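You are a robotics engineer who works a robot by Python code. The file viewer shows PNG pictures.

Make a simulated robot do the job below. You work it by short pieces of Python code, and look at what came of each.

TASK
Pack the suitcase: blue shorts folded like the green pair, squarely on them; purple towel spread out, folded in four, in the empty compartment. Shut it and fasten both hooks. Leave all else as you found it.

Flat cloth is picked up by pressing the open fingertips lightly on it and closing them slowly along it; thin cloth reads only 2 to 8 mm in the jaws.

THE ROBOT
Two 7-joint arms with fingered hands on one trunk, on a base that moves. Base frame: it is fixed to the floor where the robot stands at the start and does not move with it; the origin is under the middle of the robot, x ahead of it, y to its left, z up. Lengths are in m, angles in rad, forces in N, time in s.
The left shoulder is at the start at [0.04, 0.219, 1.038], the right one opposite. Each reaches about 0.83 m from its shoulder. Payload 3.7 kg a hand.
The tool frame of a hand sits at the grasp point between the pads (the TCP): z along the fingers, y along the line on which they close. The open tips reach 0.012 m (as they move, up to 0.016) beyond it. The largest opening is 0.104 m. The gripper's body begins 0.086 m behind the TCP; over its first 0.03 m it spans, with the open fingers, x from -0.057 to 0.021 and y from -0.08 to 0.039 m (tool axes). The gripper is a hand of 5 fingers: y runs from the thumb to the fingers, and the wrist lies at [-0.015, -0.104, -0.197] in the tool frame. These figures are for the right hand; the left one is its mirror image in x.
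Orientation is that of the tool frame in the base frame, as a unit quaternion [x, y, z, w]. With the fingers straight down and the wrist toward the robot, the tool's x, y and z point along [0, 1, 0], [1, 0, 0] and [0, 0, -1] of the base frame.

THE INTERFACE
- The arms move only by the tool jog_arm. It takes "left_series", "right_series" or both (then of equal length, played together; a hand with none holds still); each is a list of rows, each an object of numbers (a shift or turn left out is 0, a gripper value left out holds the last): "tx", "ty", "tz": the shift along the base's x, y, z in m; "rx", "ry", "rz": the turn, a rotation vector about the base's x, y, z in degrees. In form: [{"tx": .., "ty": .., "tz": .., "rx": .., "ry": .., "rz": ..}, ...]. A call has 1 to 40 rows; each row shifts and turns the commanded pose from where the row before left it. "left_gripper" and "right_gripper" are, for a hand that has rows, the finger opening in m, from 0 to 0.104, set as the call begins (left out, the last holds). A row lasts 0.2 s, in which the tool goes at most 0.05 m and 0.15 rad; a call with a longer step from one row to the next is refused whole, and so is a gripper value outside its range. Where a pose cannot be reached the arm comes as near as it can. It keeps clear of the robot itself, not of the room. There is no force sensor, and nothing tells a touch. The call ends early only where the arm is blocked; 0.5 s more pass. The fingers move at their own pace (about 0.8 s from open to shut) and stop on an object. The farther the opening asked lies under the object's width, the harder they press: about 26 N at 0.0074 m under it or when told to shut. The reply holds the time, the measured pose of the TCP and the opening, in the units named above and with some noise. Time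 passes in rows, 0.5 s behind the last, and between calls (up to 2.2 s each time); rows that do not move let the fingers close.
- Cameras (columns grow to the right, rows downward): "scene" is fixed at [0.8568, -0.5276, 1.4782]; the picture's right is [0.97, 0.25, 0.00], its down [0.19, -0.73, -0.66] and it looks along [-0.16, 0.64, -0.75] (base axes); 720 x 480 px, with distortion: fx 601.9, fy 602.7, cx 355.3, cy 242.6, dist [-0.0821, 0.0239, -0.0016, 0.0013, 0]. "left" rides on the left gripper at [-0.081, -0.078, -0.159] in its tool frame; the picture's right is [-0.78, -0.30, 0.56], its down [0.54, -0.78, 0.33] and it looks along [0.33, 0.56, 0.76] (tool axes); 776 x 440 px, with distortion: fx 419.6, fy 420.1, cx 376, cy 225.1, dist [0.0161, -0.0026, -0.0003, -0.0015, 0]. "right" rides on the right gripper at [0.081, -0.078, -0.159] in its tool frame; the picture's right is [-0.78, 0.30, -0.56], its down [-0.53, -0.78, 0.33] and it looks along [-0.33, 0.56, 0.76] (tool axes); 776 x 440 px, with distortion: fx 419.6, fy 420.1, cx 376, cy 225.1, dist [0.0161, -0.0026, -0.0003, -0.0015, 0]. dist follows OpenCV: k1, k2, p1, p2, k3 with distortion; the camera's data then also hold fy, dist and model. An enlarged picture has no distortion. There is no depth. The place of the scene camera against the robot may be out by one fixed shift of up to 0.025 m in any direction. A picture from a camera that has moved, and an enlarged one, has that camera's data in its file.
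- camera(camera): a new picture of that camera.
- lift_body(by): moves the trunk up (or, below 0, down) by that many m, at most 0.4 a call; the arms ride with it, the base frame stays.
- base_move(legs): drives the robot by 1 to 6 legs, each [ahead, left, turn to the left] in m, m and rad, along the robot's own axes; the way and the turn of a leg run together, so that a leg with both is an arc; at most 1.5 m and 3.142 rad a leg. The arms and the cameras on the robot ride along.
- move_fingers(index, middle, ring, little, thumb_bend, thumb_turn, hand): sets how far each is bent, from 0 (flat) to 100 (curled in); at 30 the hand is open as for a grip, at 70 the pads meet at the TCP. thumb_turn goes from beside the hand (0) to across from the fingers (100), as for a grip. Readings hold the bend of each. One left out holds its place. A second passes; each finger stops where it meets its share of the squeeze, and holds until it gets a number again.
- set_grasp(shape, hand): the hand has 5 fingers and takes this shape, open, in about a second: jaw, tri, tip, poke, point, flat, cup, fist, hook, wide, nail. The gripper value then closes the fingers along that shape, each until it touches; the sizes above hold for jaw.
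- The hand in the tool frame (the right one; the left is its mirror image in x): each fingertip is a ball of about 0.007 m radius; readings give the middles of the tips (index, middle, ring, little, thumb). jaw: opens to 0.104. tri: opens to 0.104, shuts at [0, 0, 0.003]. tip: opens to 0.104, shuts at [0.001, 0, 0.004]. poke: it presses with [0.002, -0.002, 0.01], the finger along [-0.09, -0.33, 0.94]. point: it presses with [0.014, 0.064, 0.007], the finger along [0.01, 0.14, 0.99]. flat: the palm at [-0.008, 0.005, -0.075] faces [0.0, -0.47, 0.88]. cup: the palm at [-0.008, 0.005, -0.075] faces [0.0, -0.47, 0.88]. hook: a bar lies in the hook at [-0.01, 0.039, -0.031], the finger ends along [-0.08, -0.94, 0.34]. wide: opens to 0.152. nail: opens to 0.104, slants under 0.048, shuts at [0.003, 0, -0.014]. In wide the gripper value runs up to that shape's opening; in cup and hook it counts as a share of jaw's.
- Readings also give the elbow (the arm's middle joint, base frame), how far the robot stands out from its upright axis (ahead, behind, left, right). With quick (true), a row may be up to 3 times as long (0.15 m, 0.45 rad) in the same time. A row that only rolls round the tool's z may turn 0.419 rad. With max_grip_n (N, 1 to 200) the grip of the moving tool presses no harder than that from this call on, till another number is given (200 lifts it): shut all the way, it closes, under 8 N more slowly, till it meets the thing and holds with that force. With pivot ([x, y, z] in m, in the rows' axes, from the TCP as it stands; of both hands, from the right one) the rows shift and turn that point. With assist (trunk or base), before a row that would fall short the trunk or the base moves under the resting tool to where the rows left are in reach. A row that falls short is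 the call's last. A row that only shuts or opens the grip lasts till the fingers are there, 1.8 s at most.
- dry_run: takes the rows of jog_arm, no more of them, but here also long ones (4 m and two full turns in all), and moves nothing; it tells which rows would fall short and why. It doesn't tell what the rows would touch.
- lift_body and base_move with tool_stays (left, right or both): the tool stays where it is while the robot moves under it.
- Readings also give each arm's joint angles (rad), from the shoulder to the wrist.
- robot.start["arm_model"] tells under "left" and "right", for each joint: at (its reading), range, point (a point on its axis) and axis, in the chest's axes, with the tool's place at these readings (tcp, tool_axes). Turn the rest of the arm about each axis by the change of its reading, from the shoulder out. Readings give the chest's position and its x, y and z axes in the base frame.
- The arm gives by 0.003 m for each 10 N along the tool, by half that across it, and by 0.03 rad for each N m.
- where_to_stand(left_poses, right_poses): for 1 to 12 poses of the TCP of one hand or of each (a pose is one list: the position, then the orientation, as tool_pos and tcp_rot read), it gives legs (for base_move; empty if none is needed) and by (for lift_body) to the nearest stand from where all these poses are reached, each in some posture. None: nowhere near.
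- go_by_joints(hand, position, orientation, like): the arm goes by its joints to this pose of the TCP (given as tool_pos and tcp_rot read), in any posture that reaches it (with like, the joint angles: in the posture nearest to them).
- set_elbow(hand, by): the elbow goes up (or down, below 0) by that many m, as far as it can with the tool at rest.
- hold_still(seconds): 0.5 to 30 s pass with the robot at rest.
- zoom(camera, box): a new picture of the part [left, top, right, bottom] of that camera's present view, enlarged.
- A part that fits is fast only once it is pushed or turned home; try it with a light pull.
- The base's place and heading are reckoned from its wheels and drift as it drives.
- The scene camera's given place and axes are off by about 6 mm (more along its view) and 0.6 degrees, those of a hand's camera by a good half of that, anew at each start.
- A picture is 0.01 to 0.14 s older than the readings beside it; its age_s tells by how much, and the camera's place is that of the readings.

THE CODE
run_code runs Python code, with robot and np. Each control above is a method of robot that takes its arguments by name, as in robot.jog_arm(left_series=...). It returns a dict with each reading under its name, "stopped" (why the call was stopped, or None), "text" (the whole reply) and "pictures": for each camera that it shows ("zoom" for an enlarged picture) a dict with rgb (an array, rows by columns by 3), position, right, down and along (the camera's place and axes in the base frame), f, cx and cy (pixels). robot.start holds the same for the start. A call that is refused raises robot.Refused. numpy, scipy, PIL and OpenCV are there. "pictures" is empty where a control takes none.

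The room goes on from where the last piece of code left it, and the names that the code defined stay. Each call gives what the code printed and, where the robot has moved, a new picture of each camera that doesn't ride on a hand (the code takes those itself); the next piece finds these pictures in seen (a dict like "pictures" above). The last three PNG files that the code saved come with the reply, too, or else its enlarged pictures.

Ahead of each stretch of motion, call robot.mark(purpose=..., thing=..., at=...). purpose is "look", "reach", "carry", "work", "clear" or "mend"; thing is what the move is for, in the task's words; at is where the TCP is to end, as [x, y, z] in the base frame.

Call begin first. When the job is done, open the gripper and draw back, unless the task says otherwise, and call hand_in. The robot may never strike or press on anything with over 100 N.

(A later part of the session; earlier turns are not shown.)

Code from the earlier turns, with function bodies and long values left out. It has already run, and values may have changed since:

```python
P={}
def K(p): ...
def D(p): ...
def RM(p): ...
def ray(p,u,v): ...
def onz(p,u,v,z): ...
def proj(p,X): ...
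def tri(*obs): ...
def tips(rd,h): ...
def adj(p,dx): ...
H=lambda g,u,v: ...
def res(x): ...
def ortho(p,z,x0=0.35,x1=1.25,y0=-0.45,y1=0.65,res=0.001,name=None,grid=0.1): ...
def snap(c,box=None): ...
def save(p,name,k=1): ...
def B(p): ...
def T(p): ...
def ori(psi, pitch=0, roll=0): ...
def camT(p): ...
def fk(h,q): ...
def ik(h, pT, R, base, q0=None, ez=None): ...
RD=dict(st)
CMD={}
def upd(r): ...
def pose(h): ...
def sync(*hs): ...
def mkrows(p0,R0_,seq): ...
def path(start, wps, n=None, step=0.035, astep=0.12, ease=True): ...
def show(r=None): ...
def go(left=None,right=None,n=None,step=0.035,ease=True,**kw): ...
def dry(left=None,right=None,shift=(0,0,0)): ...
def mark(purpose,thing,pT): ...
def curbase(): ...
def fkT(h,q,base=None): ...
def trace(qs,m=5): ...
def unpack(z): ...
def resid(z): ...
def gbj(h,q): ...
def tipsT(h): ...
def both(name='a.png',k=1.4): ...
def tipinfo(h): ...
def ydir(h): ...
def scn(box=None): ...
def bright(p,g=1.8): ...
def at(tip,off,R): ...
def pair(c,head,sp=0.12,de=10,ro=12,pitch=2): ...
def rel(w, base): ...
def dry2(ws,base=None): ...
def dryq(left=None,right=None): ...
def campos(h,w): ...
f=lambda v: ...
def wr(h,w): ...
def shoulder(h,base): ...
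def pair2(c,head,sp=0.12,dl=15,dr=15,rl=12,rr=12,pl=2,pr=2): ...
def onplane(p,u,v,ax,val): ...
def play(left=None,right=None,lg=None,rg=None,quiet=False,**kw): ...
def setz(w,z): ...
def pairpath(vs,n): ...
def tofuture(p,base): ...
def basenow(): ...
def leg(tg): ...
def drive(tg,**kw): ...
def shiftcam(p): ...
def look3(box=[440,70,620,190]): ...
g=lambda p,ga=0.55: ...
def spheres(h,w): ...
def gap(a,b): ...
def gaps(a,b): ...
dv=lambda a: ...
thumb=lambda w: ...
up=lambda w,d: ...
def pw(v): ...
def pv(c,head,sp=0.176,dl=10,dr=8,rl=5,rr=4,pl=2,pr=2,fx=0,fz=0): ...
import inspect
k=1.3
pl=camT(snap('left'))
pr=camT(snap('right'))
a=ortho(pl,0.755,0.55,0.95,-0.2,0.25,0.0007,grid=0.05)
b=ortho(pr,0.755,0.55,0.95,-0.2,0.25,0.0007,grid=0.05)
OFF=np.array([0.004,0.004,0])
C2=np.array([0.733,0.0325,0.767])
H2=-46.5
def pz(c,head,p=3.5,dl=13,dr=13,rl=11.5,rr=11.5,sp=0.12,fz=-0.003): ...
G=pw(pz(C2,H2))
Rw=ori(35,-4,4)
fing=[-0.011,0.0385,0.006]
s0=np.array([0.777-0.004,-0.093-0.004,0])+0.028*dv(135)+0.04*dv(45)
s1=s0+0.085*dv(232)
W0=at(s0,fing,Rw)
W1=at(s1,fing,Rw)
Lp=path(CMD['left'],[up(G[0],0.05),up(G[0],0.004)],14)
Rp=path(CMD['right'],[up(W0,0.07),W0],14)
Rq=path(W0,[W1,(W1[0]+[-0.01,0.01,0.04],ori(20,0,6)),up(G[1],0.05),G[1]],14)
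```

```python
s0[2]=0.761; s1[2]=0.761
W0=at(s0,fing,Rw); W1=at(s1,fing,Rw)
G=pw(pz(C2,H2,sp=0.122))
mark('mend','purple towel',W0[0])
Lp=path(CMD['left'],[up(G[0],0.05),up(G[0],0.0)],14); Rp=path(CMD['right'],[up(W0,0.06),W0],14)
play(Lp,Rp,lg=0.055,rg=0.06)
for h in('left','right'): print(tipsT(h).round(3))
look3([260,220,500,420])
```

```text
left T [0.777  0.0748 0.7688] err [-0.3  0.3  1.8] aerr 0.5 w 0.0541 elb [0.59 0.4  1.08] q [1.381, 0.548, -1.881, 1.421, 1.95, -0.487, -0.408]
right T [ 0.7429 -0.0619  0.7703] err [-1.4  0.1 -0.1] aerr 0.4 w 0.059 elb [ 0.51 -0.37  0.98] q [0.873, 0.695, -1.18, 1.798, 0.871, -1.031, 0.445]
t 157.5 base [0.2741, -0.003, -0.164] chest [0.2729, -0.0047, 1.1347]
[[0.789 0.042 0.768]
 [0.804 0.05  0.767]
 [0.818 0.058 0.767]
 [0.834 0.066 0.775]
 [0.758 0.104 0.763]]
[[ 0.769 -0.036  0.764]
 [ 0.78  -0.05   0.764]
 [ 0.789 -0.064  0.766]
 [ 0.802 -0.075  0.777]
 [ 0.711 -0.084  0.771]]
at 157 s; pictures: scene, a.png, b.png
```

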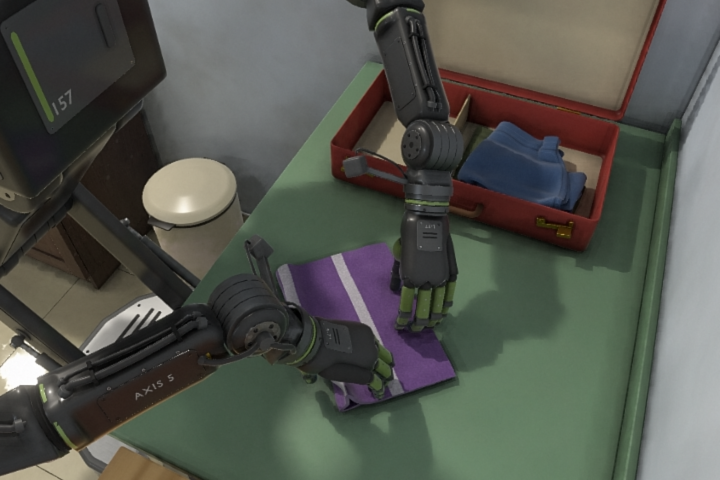

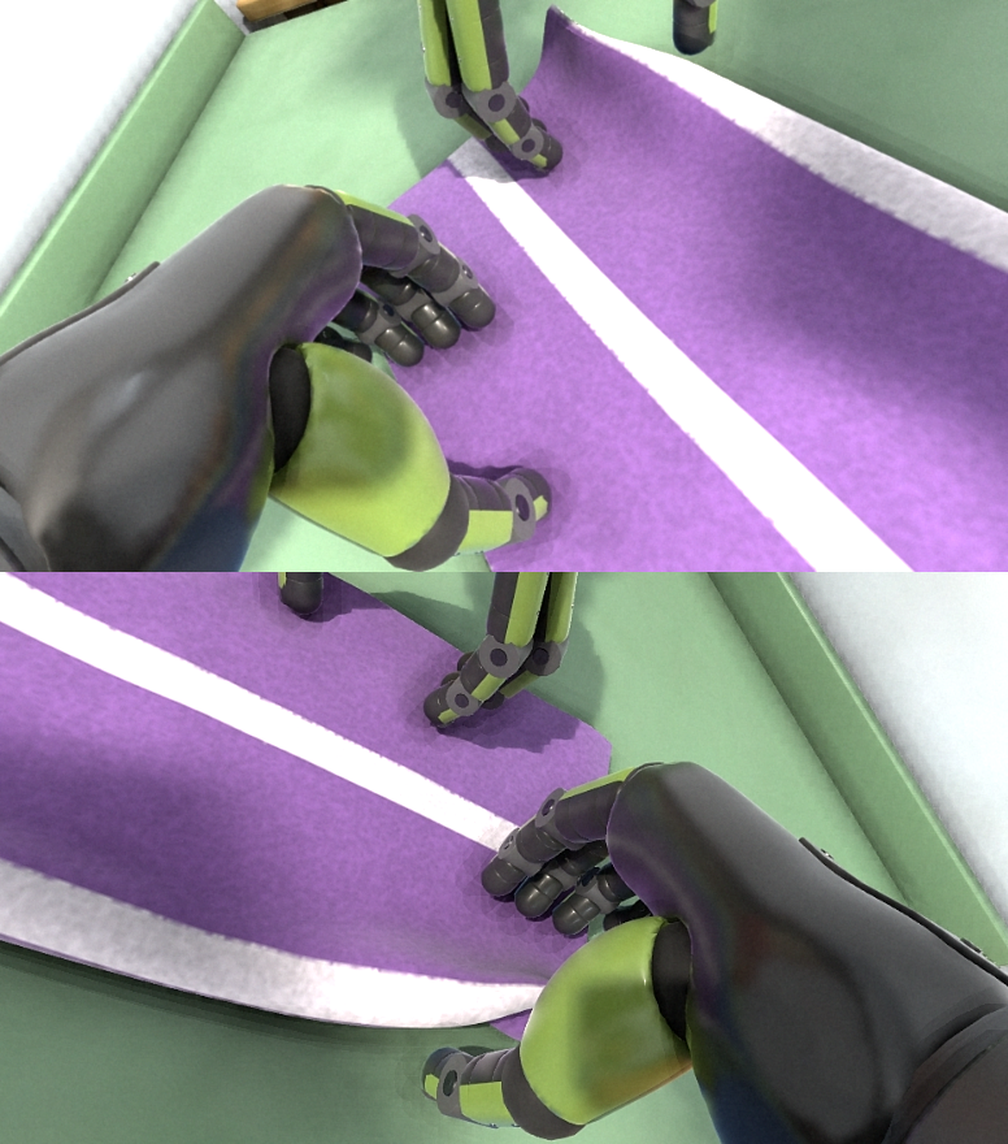

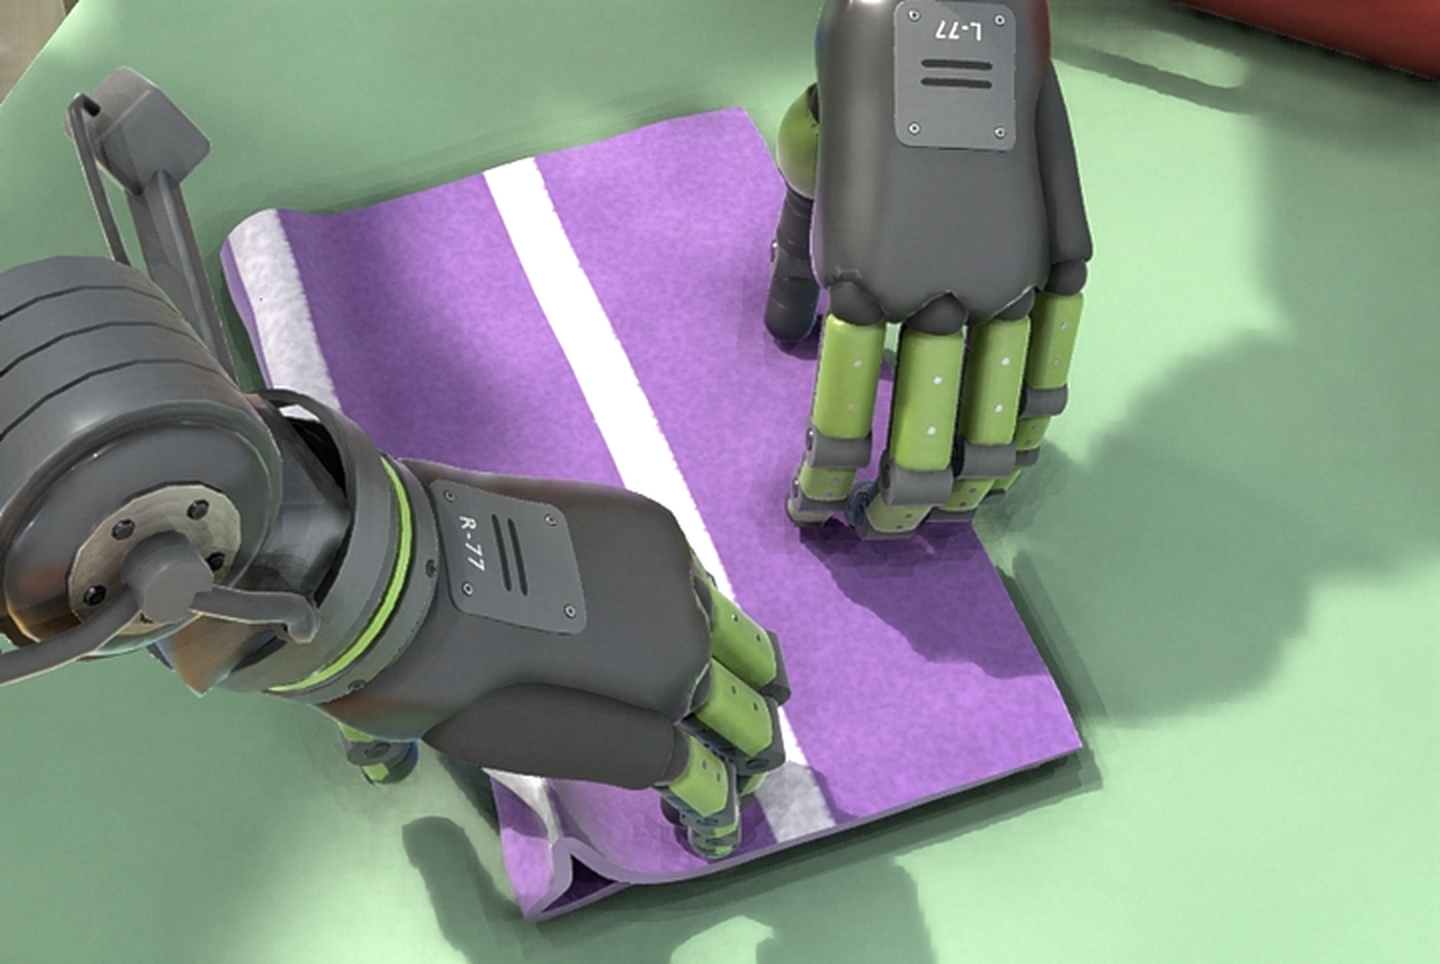

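```python
G=pw(pz(C2+[0,0,-0.001],H2,p=1.0,sp=0.122))
mark('mend','purple towel',W1[0])
Rq=path(CMD['right'],[W1],8)
play([G[0]]*8,Rq)
for h in('left','right'): print(tipsT(h).round(3))
go(right=[(W1[0]+[-0.008,0.0,0.035],ori(25,0,6)),(G[1][0]+[-0.005,-0.04,0.065],ori(-15,0,10))],n=8)
look3([260,220,500,420])
```

```text
left T [0.7777 0.0741 0.7684] err [ 0.4 -0.4  2.4] aerr 0.8 w 0.0559 elb [0.59 0.4  1.08] q [1.393, 0.522, -1.885, 1.391, 1.957, -0.534, -0.394]
right T [ 0.6904 -0.1294  0.7701] err [-1.6 -0.4 -0.3] aerr 0.4 w 0.0602 elb [ 0.45 -0.43  1.  ] q [0.766, 0.962, -1.147, 2.004, 0.906, -0.948, 0.426]
t 159.5 base [0.2741, -0.0031, -0.164] chest [0.2724, -0.0052, 1.1347]
[[0.789 0.042 0.766]
 [0.804 0.048 0.764]
 [0.818 0.057 0.764]
 [0.835 0.065 0.773]
 [0.759 0.104 0.764]]
[[ 0.717 -0.103  0.764]
 [ 0.727 -0.117  0.763]
 [ 0.738 -0.13   0.765]
 [ 0.749 -0.143  0.777]
 [ 0.659 -0.152  0.771]]
left T [0.778  0.0745 0.7684] err [0.8 0.  2.4] aerr 0.7 w 0.0549 elb [0.59 0.4  1.08] q [1.395, 0.522, -1.887, 1.393, 1.953, -0.532, -0.393]
right T [ 0.6831 -0.0499  0.8276] err [-0.6 -0.4 -0.4] aerr 0.2 w 0.0604 elb [ 0.49 -0.34  0.93] q [0.709, 0.572, -1.087, 2.227, 0.286, -1.735, 1.504]
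t 162.3 base [0.2741, -0.003, -0.164] chest [0.2728, -0.0046, 1.1345]
at 162 s; pictures: scene, a.png, b.png
```

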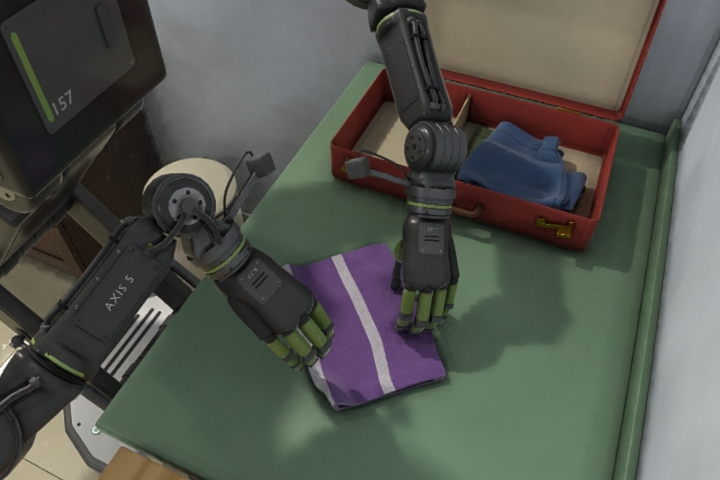

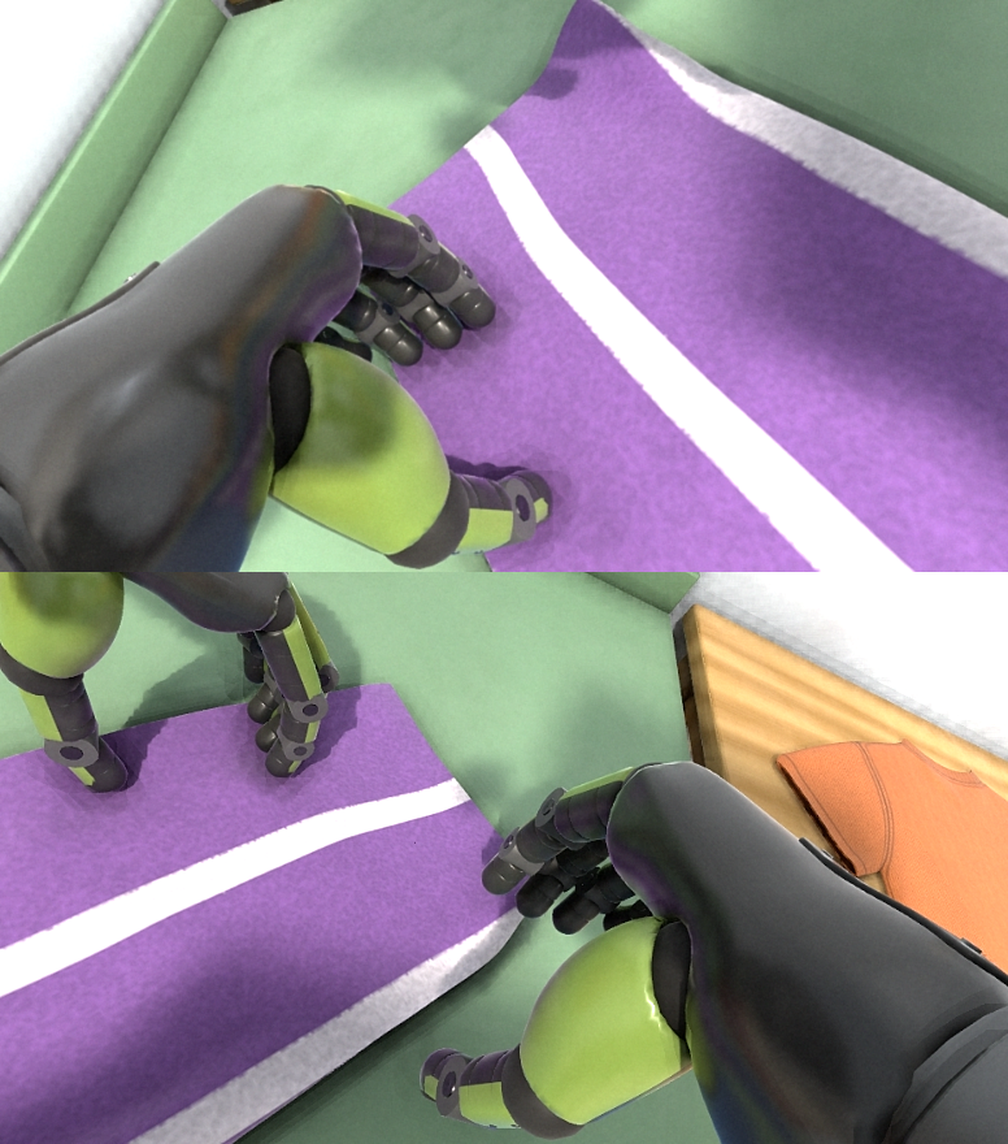

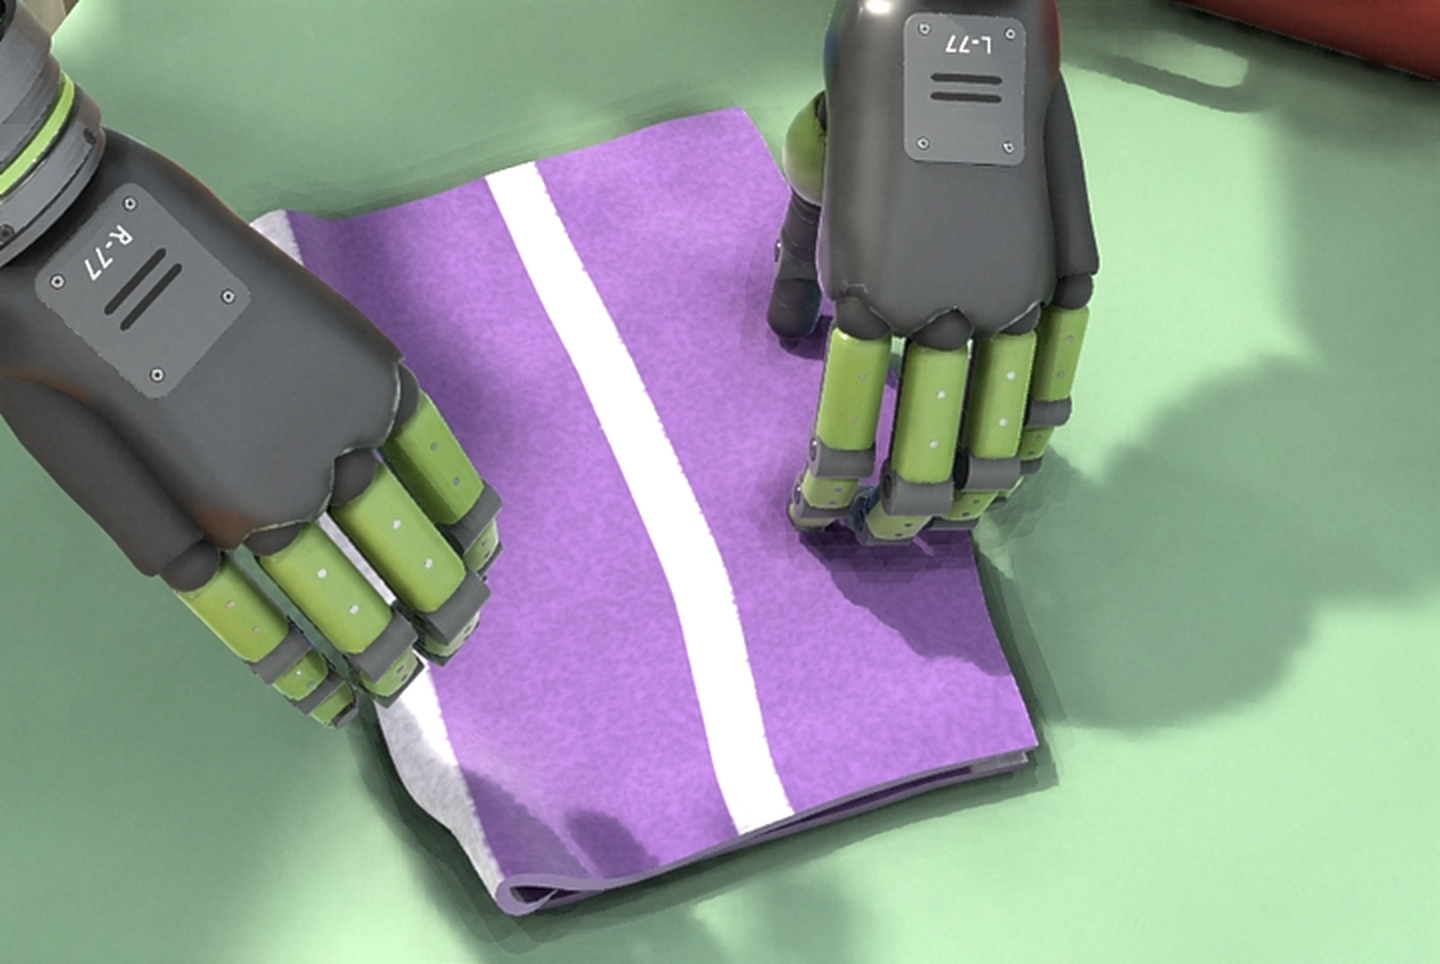

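```python
ps=scn([260,220,500,420]); save(ortho(ps,0.757,0.55,0.95,-0.2,0.25,0.0005,grid=0.05),'a.png',1)
save(bright(scn([320,350,460,430]),1.5),'b.png',1.6)
pr=camT(snap('right')); save(ortho(pr,0.757,0.55,0.95,-0.2,0.25,0.0005,grid=0.05),'c.png',1)
```

```text
at 162 s; pictures: a.png, b.png, c.png
```

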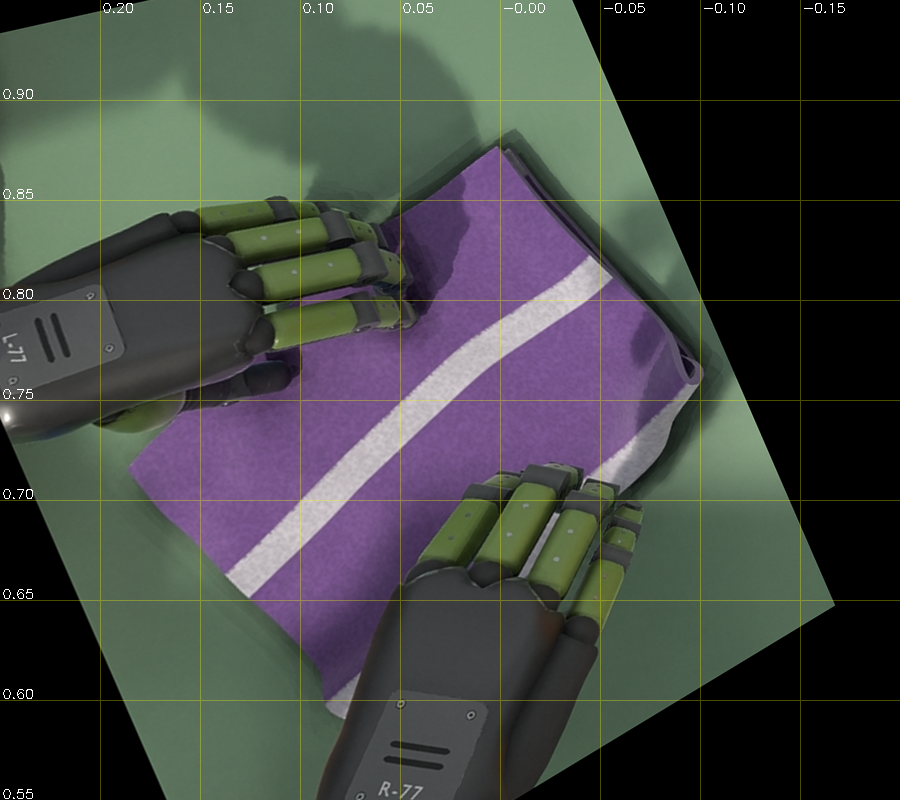

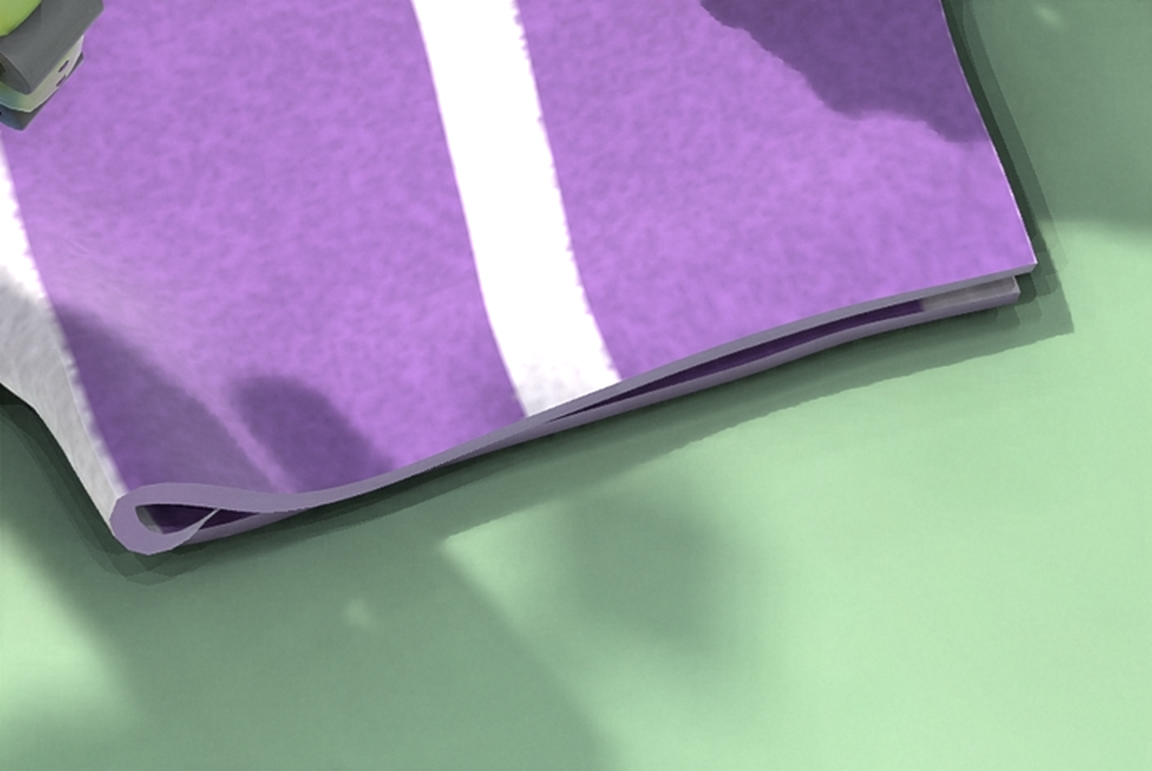

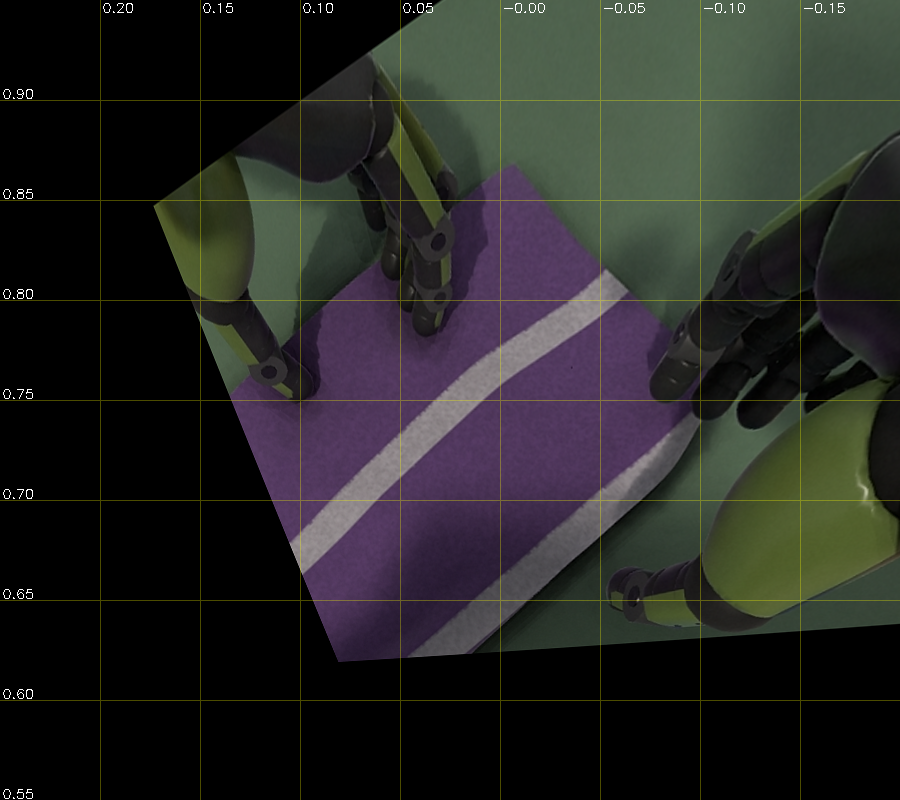

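```python
save(bright(scn([322,385,372,418]),1.7),'a.png',1.6)
save(bright(camT(snap('right',[200,200,440,400])),2.0),'b.png',1.4)
save(bright(camT(snap('left',[340,0,620,130])),1.8),'c.png',1.4)
```

```text
at 162 s; pictures: a.png, b.png, c.png
```

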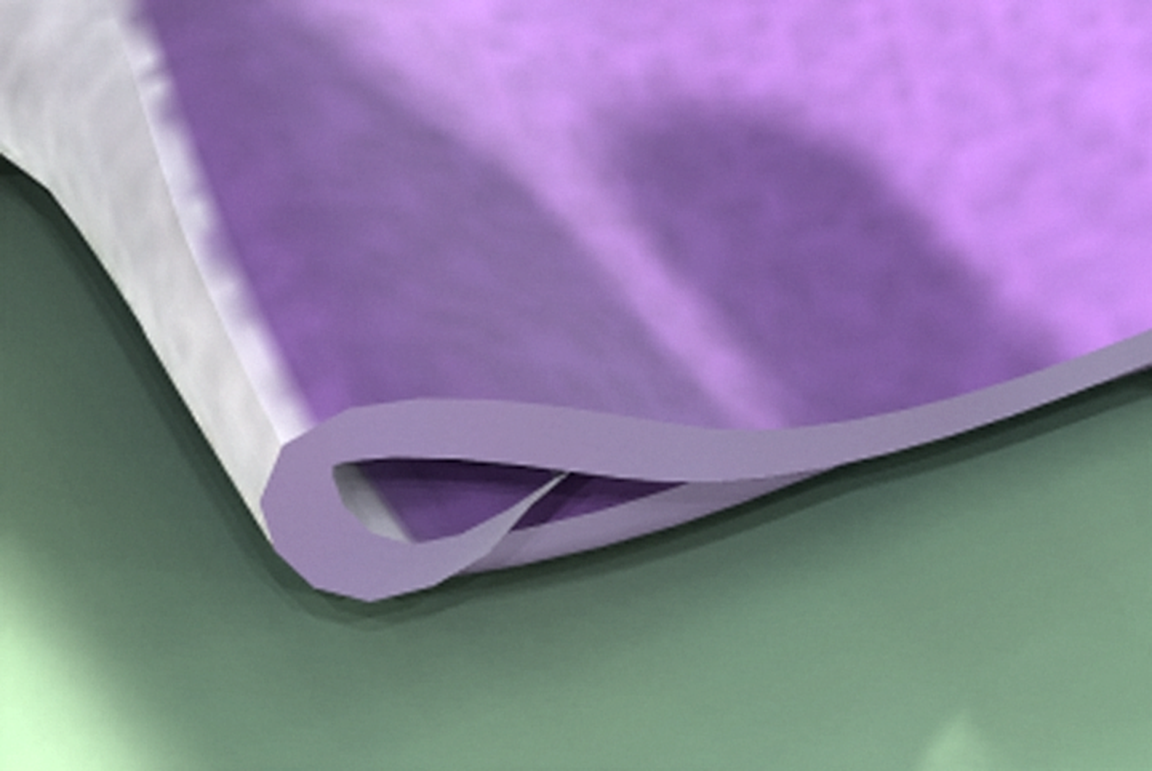

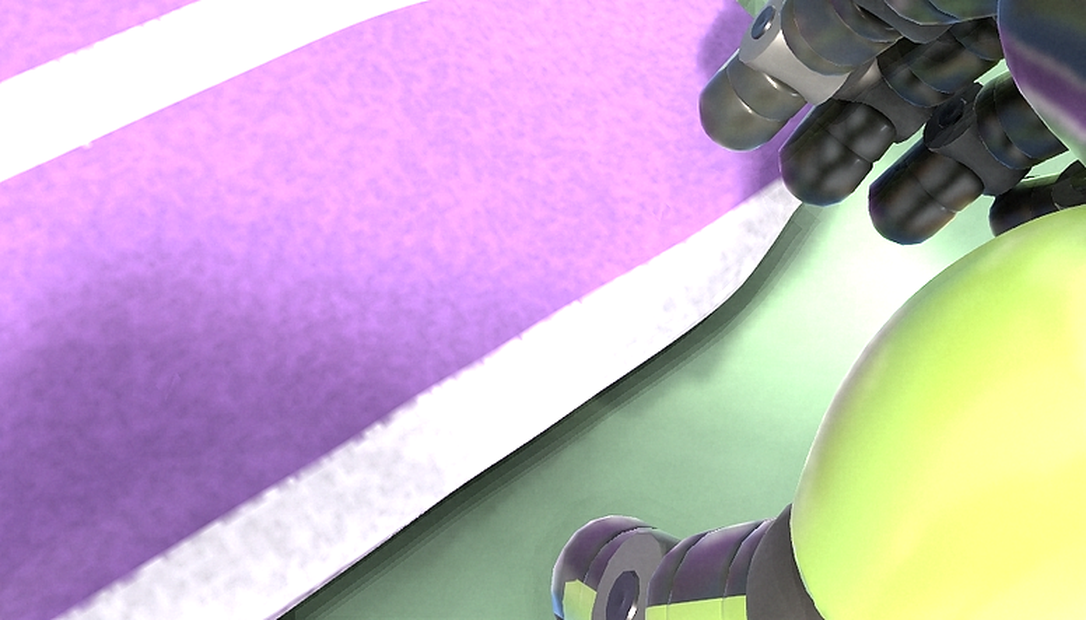

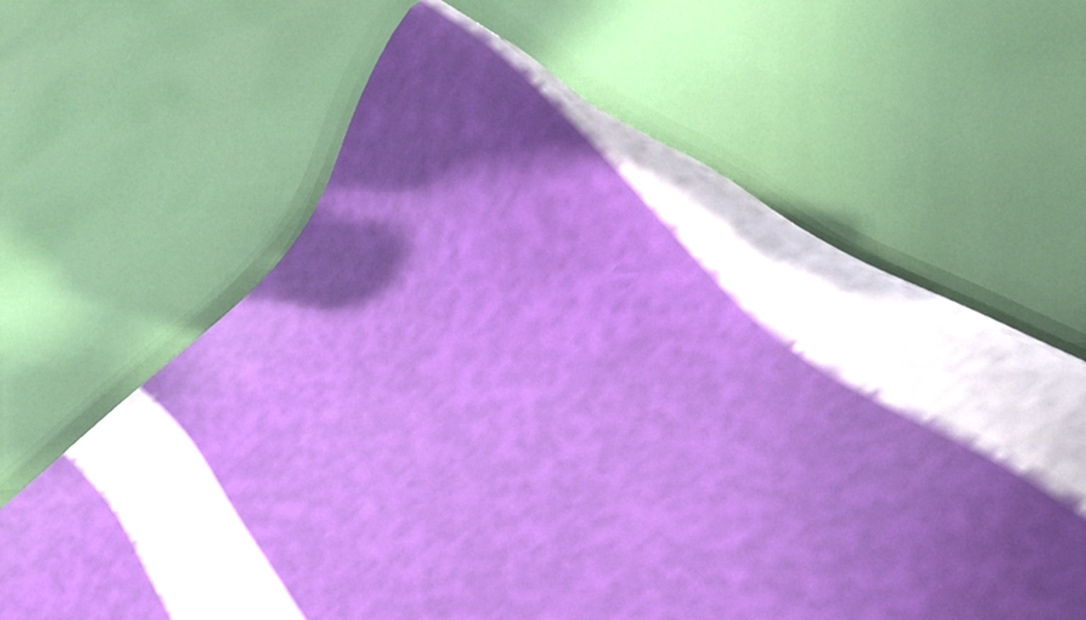

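```python
G=pw(pz(C2,H2,p=2.0,sp=0.122,fz=-0.003))
G[1]=(G[1][0]-0.003*dv(H2),G[1][1])
print(G[0][0],G[1][0],gap(*G))
mark('reach','purple towel',G[1][0])
Rp=path(CMD['right'],[up(G[1],0.03),G[1]],9); Lp=path(CMD['left'],[G[0]],9)
print(gaps(Lp,Rp))
play(Lp,Rp,lg=0.055,rg=0.055)
for h in('left','right'): print(tipsT(h).round(3))
look3([260,180,530,420])
```

```text
[0.77724784 0.07448963 0.767     ] [ 0.6866871  -0.00731351  0.764     ] 0.016960255536173915
[0.082, 0.071, 0.059, 0.047, 0.036, 0.026, 0.02, 0.018, 0.017]
left T [0.777  0.0749 0.7687] err [-0.3  0.4  1.7] aerr 0.6 w 0.0547 elb [0.59 0.4  1.08] q [1.389, 0.531, -1.883, 1.403, 1.948, -0.517, -0.396]
right T [ 0.6859 -0.0074  0.7653] err [-0.8 -0.1  1.3] aerr 0.2 w 0.0537 elb [ 0.49 -0.27  0.89] q [0.62, 0.328, -1.223, 1.984, -0.019, -1.859, 1.794]
t 164.6 base [0.2741, -0.003, -0.164] chest [0.2727, -0.0038, 1.1349]
[[0.788 0.042 0.767]
 [0.804 0.05  0.764]
 [0.819 0.058 0.763]
 [0.834 0.065 0.774]
 [0.759 0.105 0.764]]
[[ 0.718 -0.021  0.764]
 [ 0.709 -0.034  0.761]
 [ 0.7   -0.049  0.761]
 [ 0.692 -0.065  0.77 ]
 [ 0.657  0.011  0.761]]
at 165 s; pictures: scene, a.png, b.png
```

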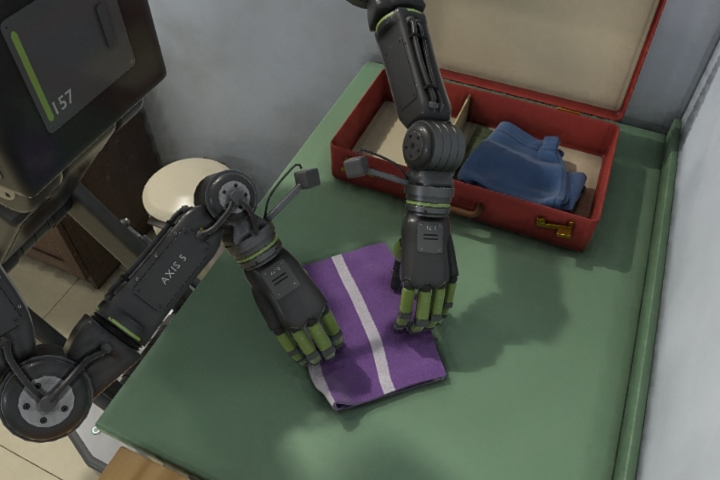

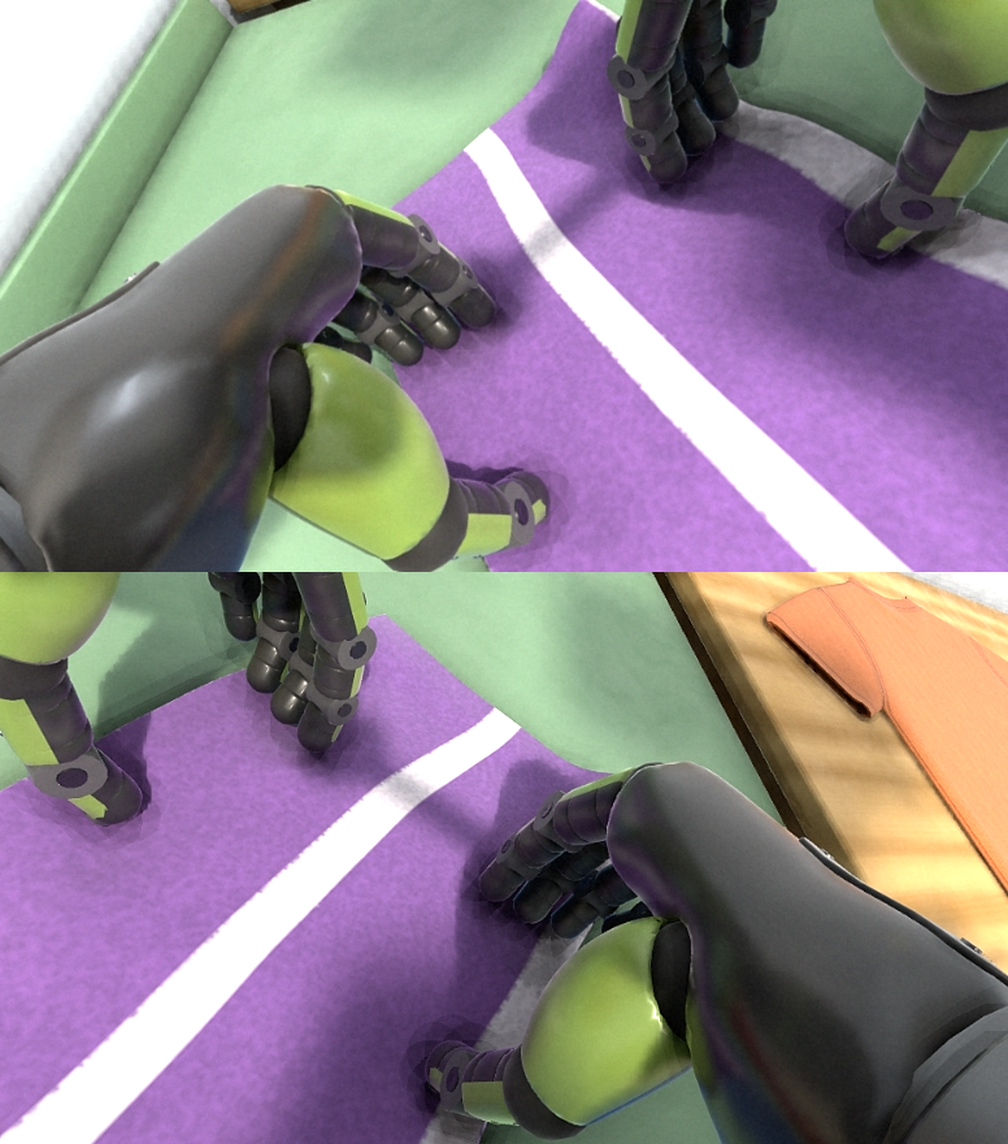

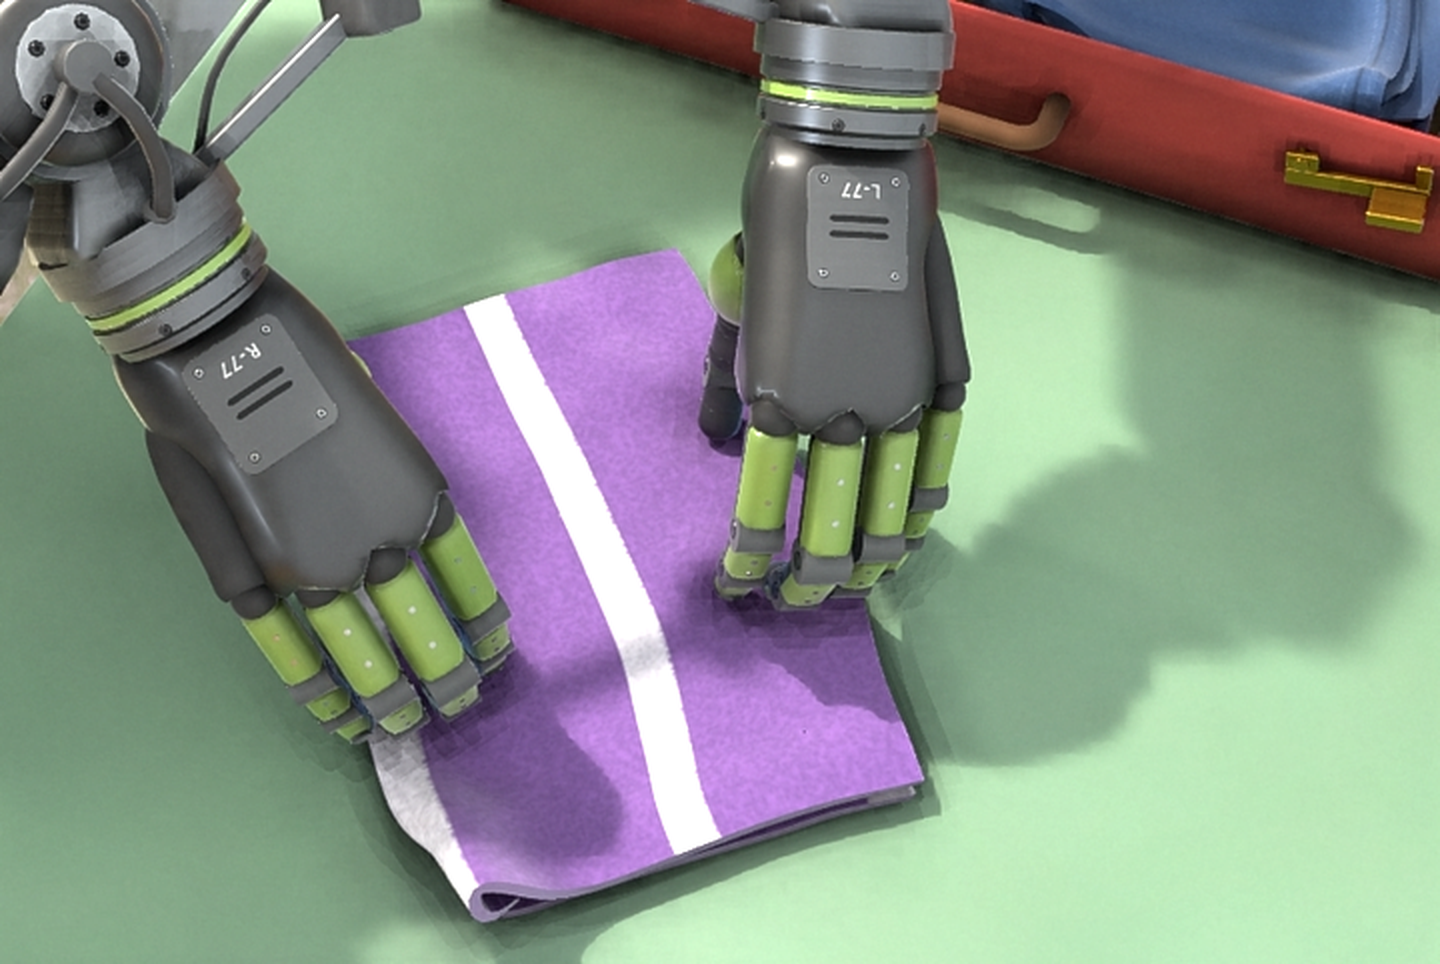

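```python
mark('work','purple towel',G[0][0])
for w,dz in((0.043,0),(0.031,-0.0002),(0.019,-0.0006)):
    play([up(G[0],dz)],[up(G[1],dz)],lg=w,rg=w,quiet=True)
    print([ (round(RD[h+'_grip_width'],4), round((pose(h)[0][2]-CMD[h][0][2])*1000,1)) for h in('left','right')])
look3([260,220,500,420])
```

```text
[(0.0369, np.float64(1.3)), (0.0357, np.float64(0.8))]
[(0.0228, np.float64(1.6)), (0.0253, np.float64(1.4))]
[(0.0175, np.float64(1.9)), (0.0175, np.float64(1.7))]
at 167 s; pictures: scene, a.png, b.png
```

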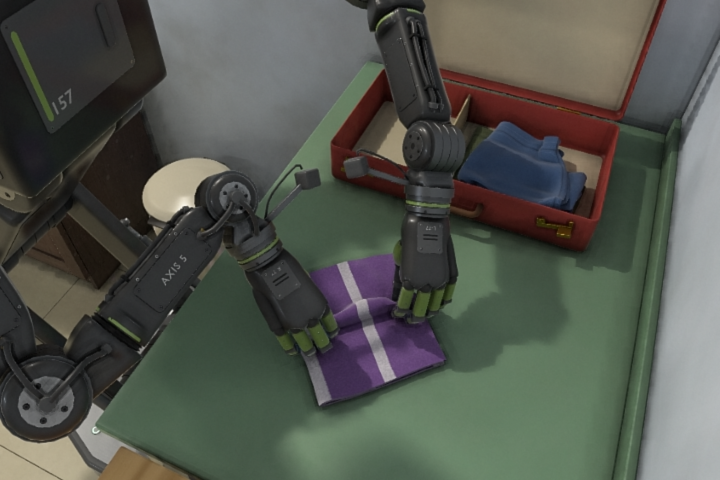

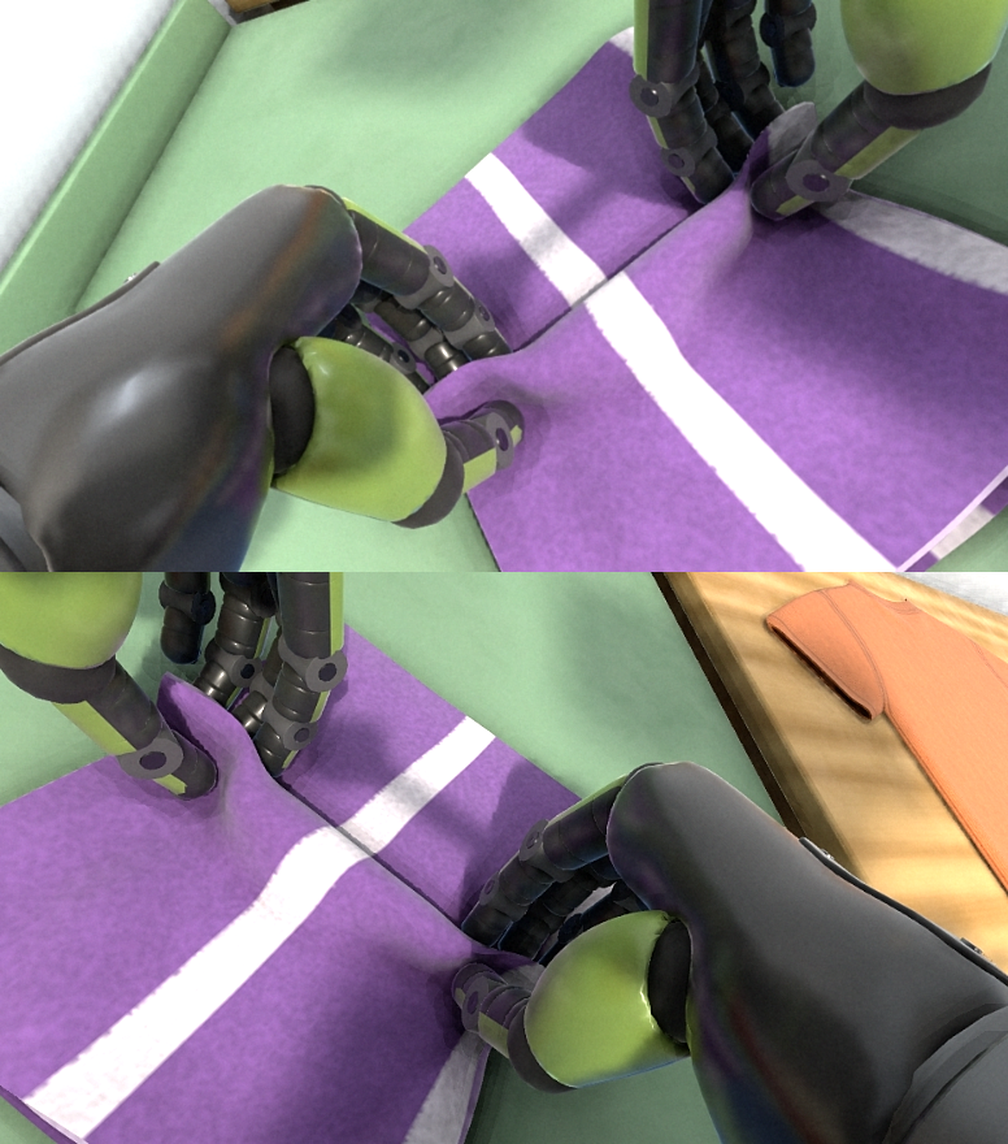

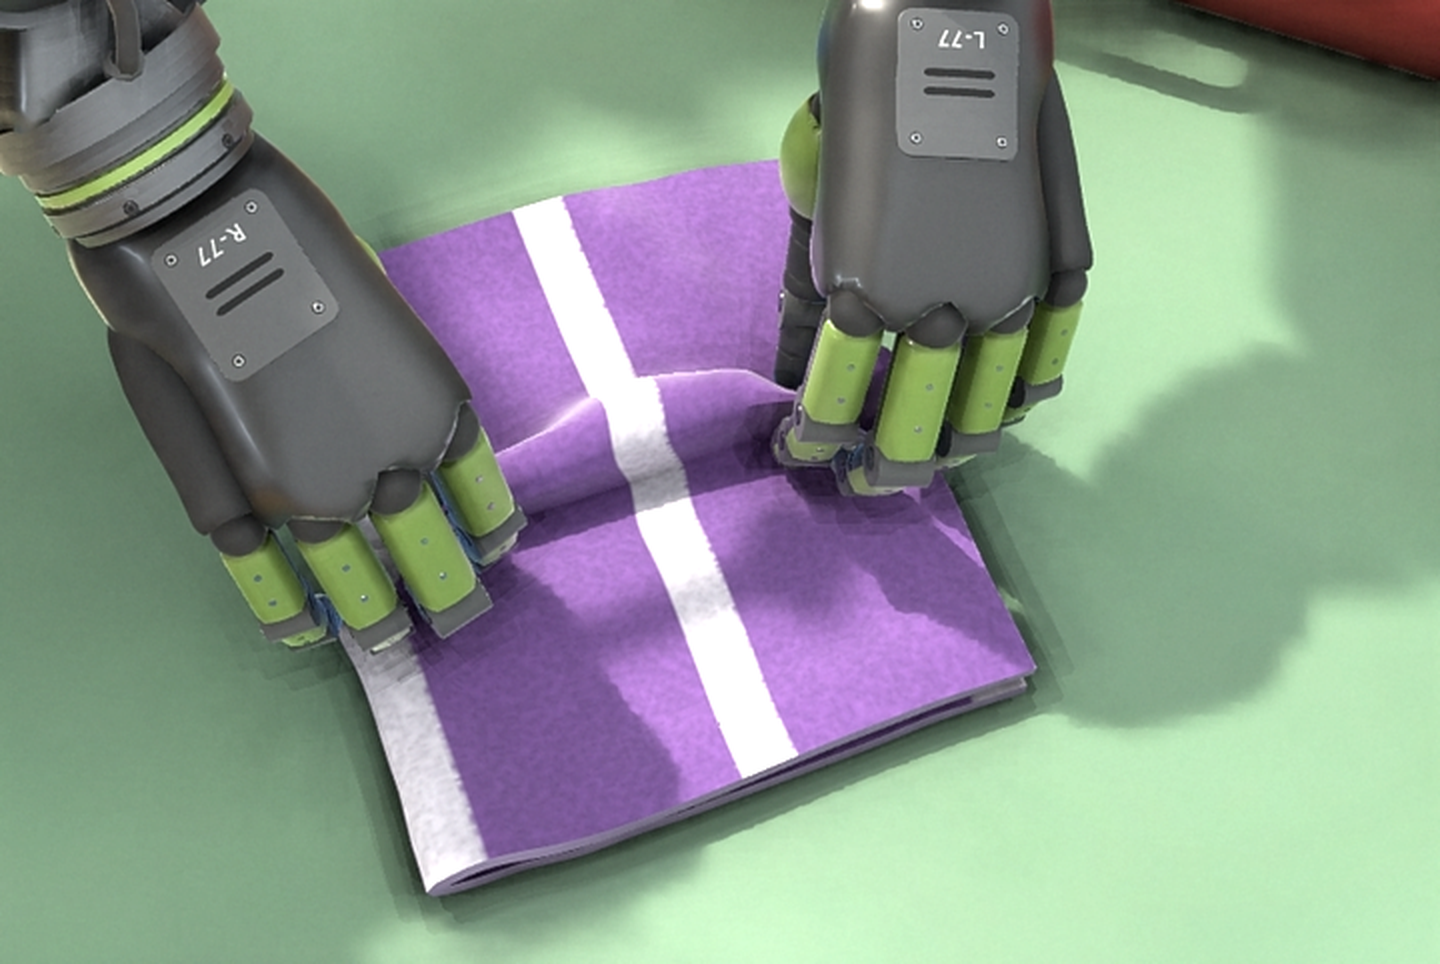

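```python
save(bright(camT(snap('left',[560,300,776,440])),1.8),'a.png',1.3)
save(bright(camT(snap('right',[0,280,260,440])),2.0),'b.png',1.3)
save(bright(camT(snap('right',[60,40,260,200])),2.0),'c.png',1.3)
```

```text
at 167 s; pictures: a.png, b.png, c.png
```

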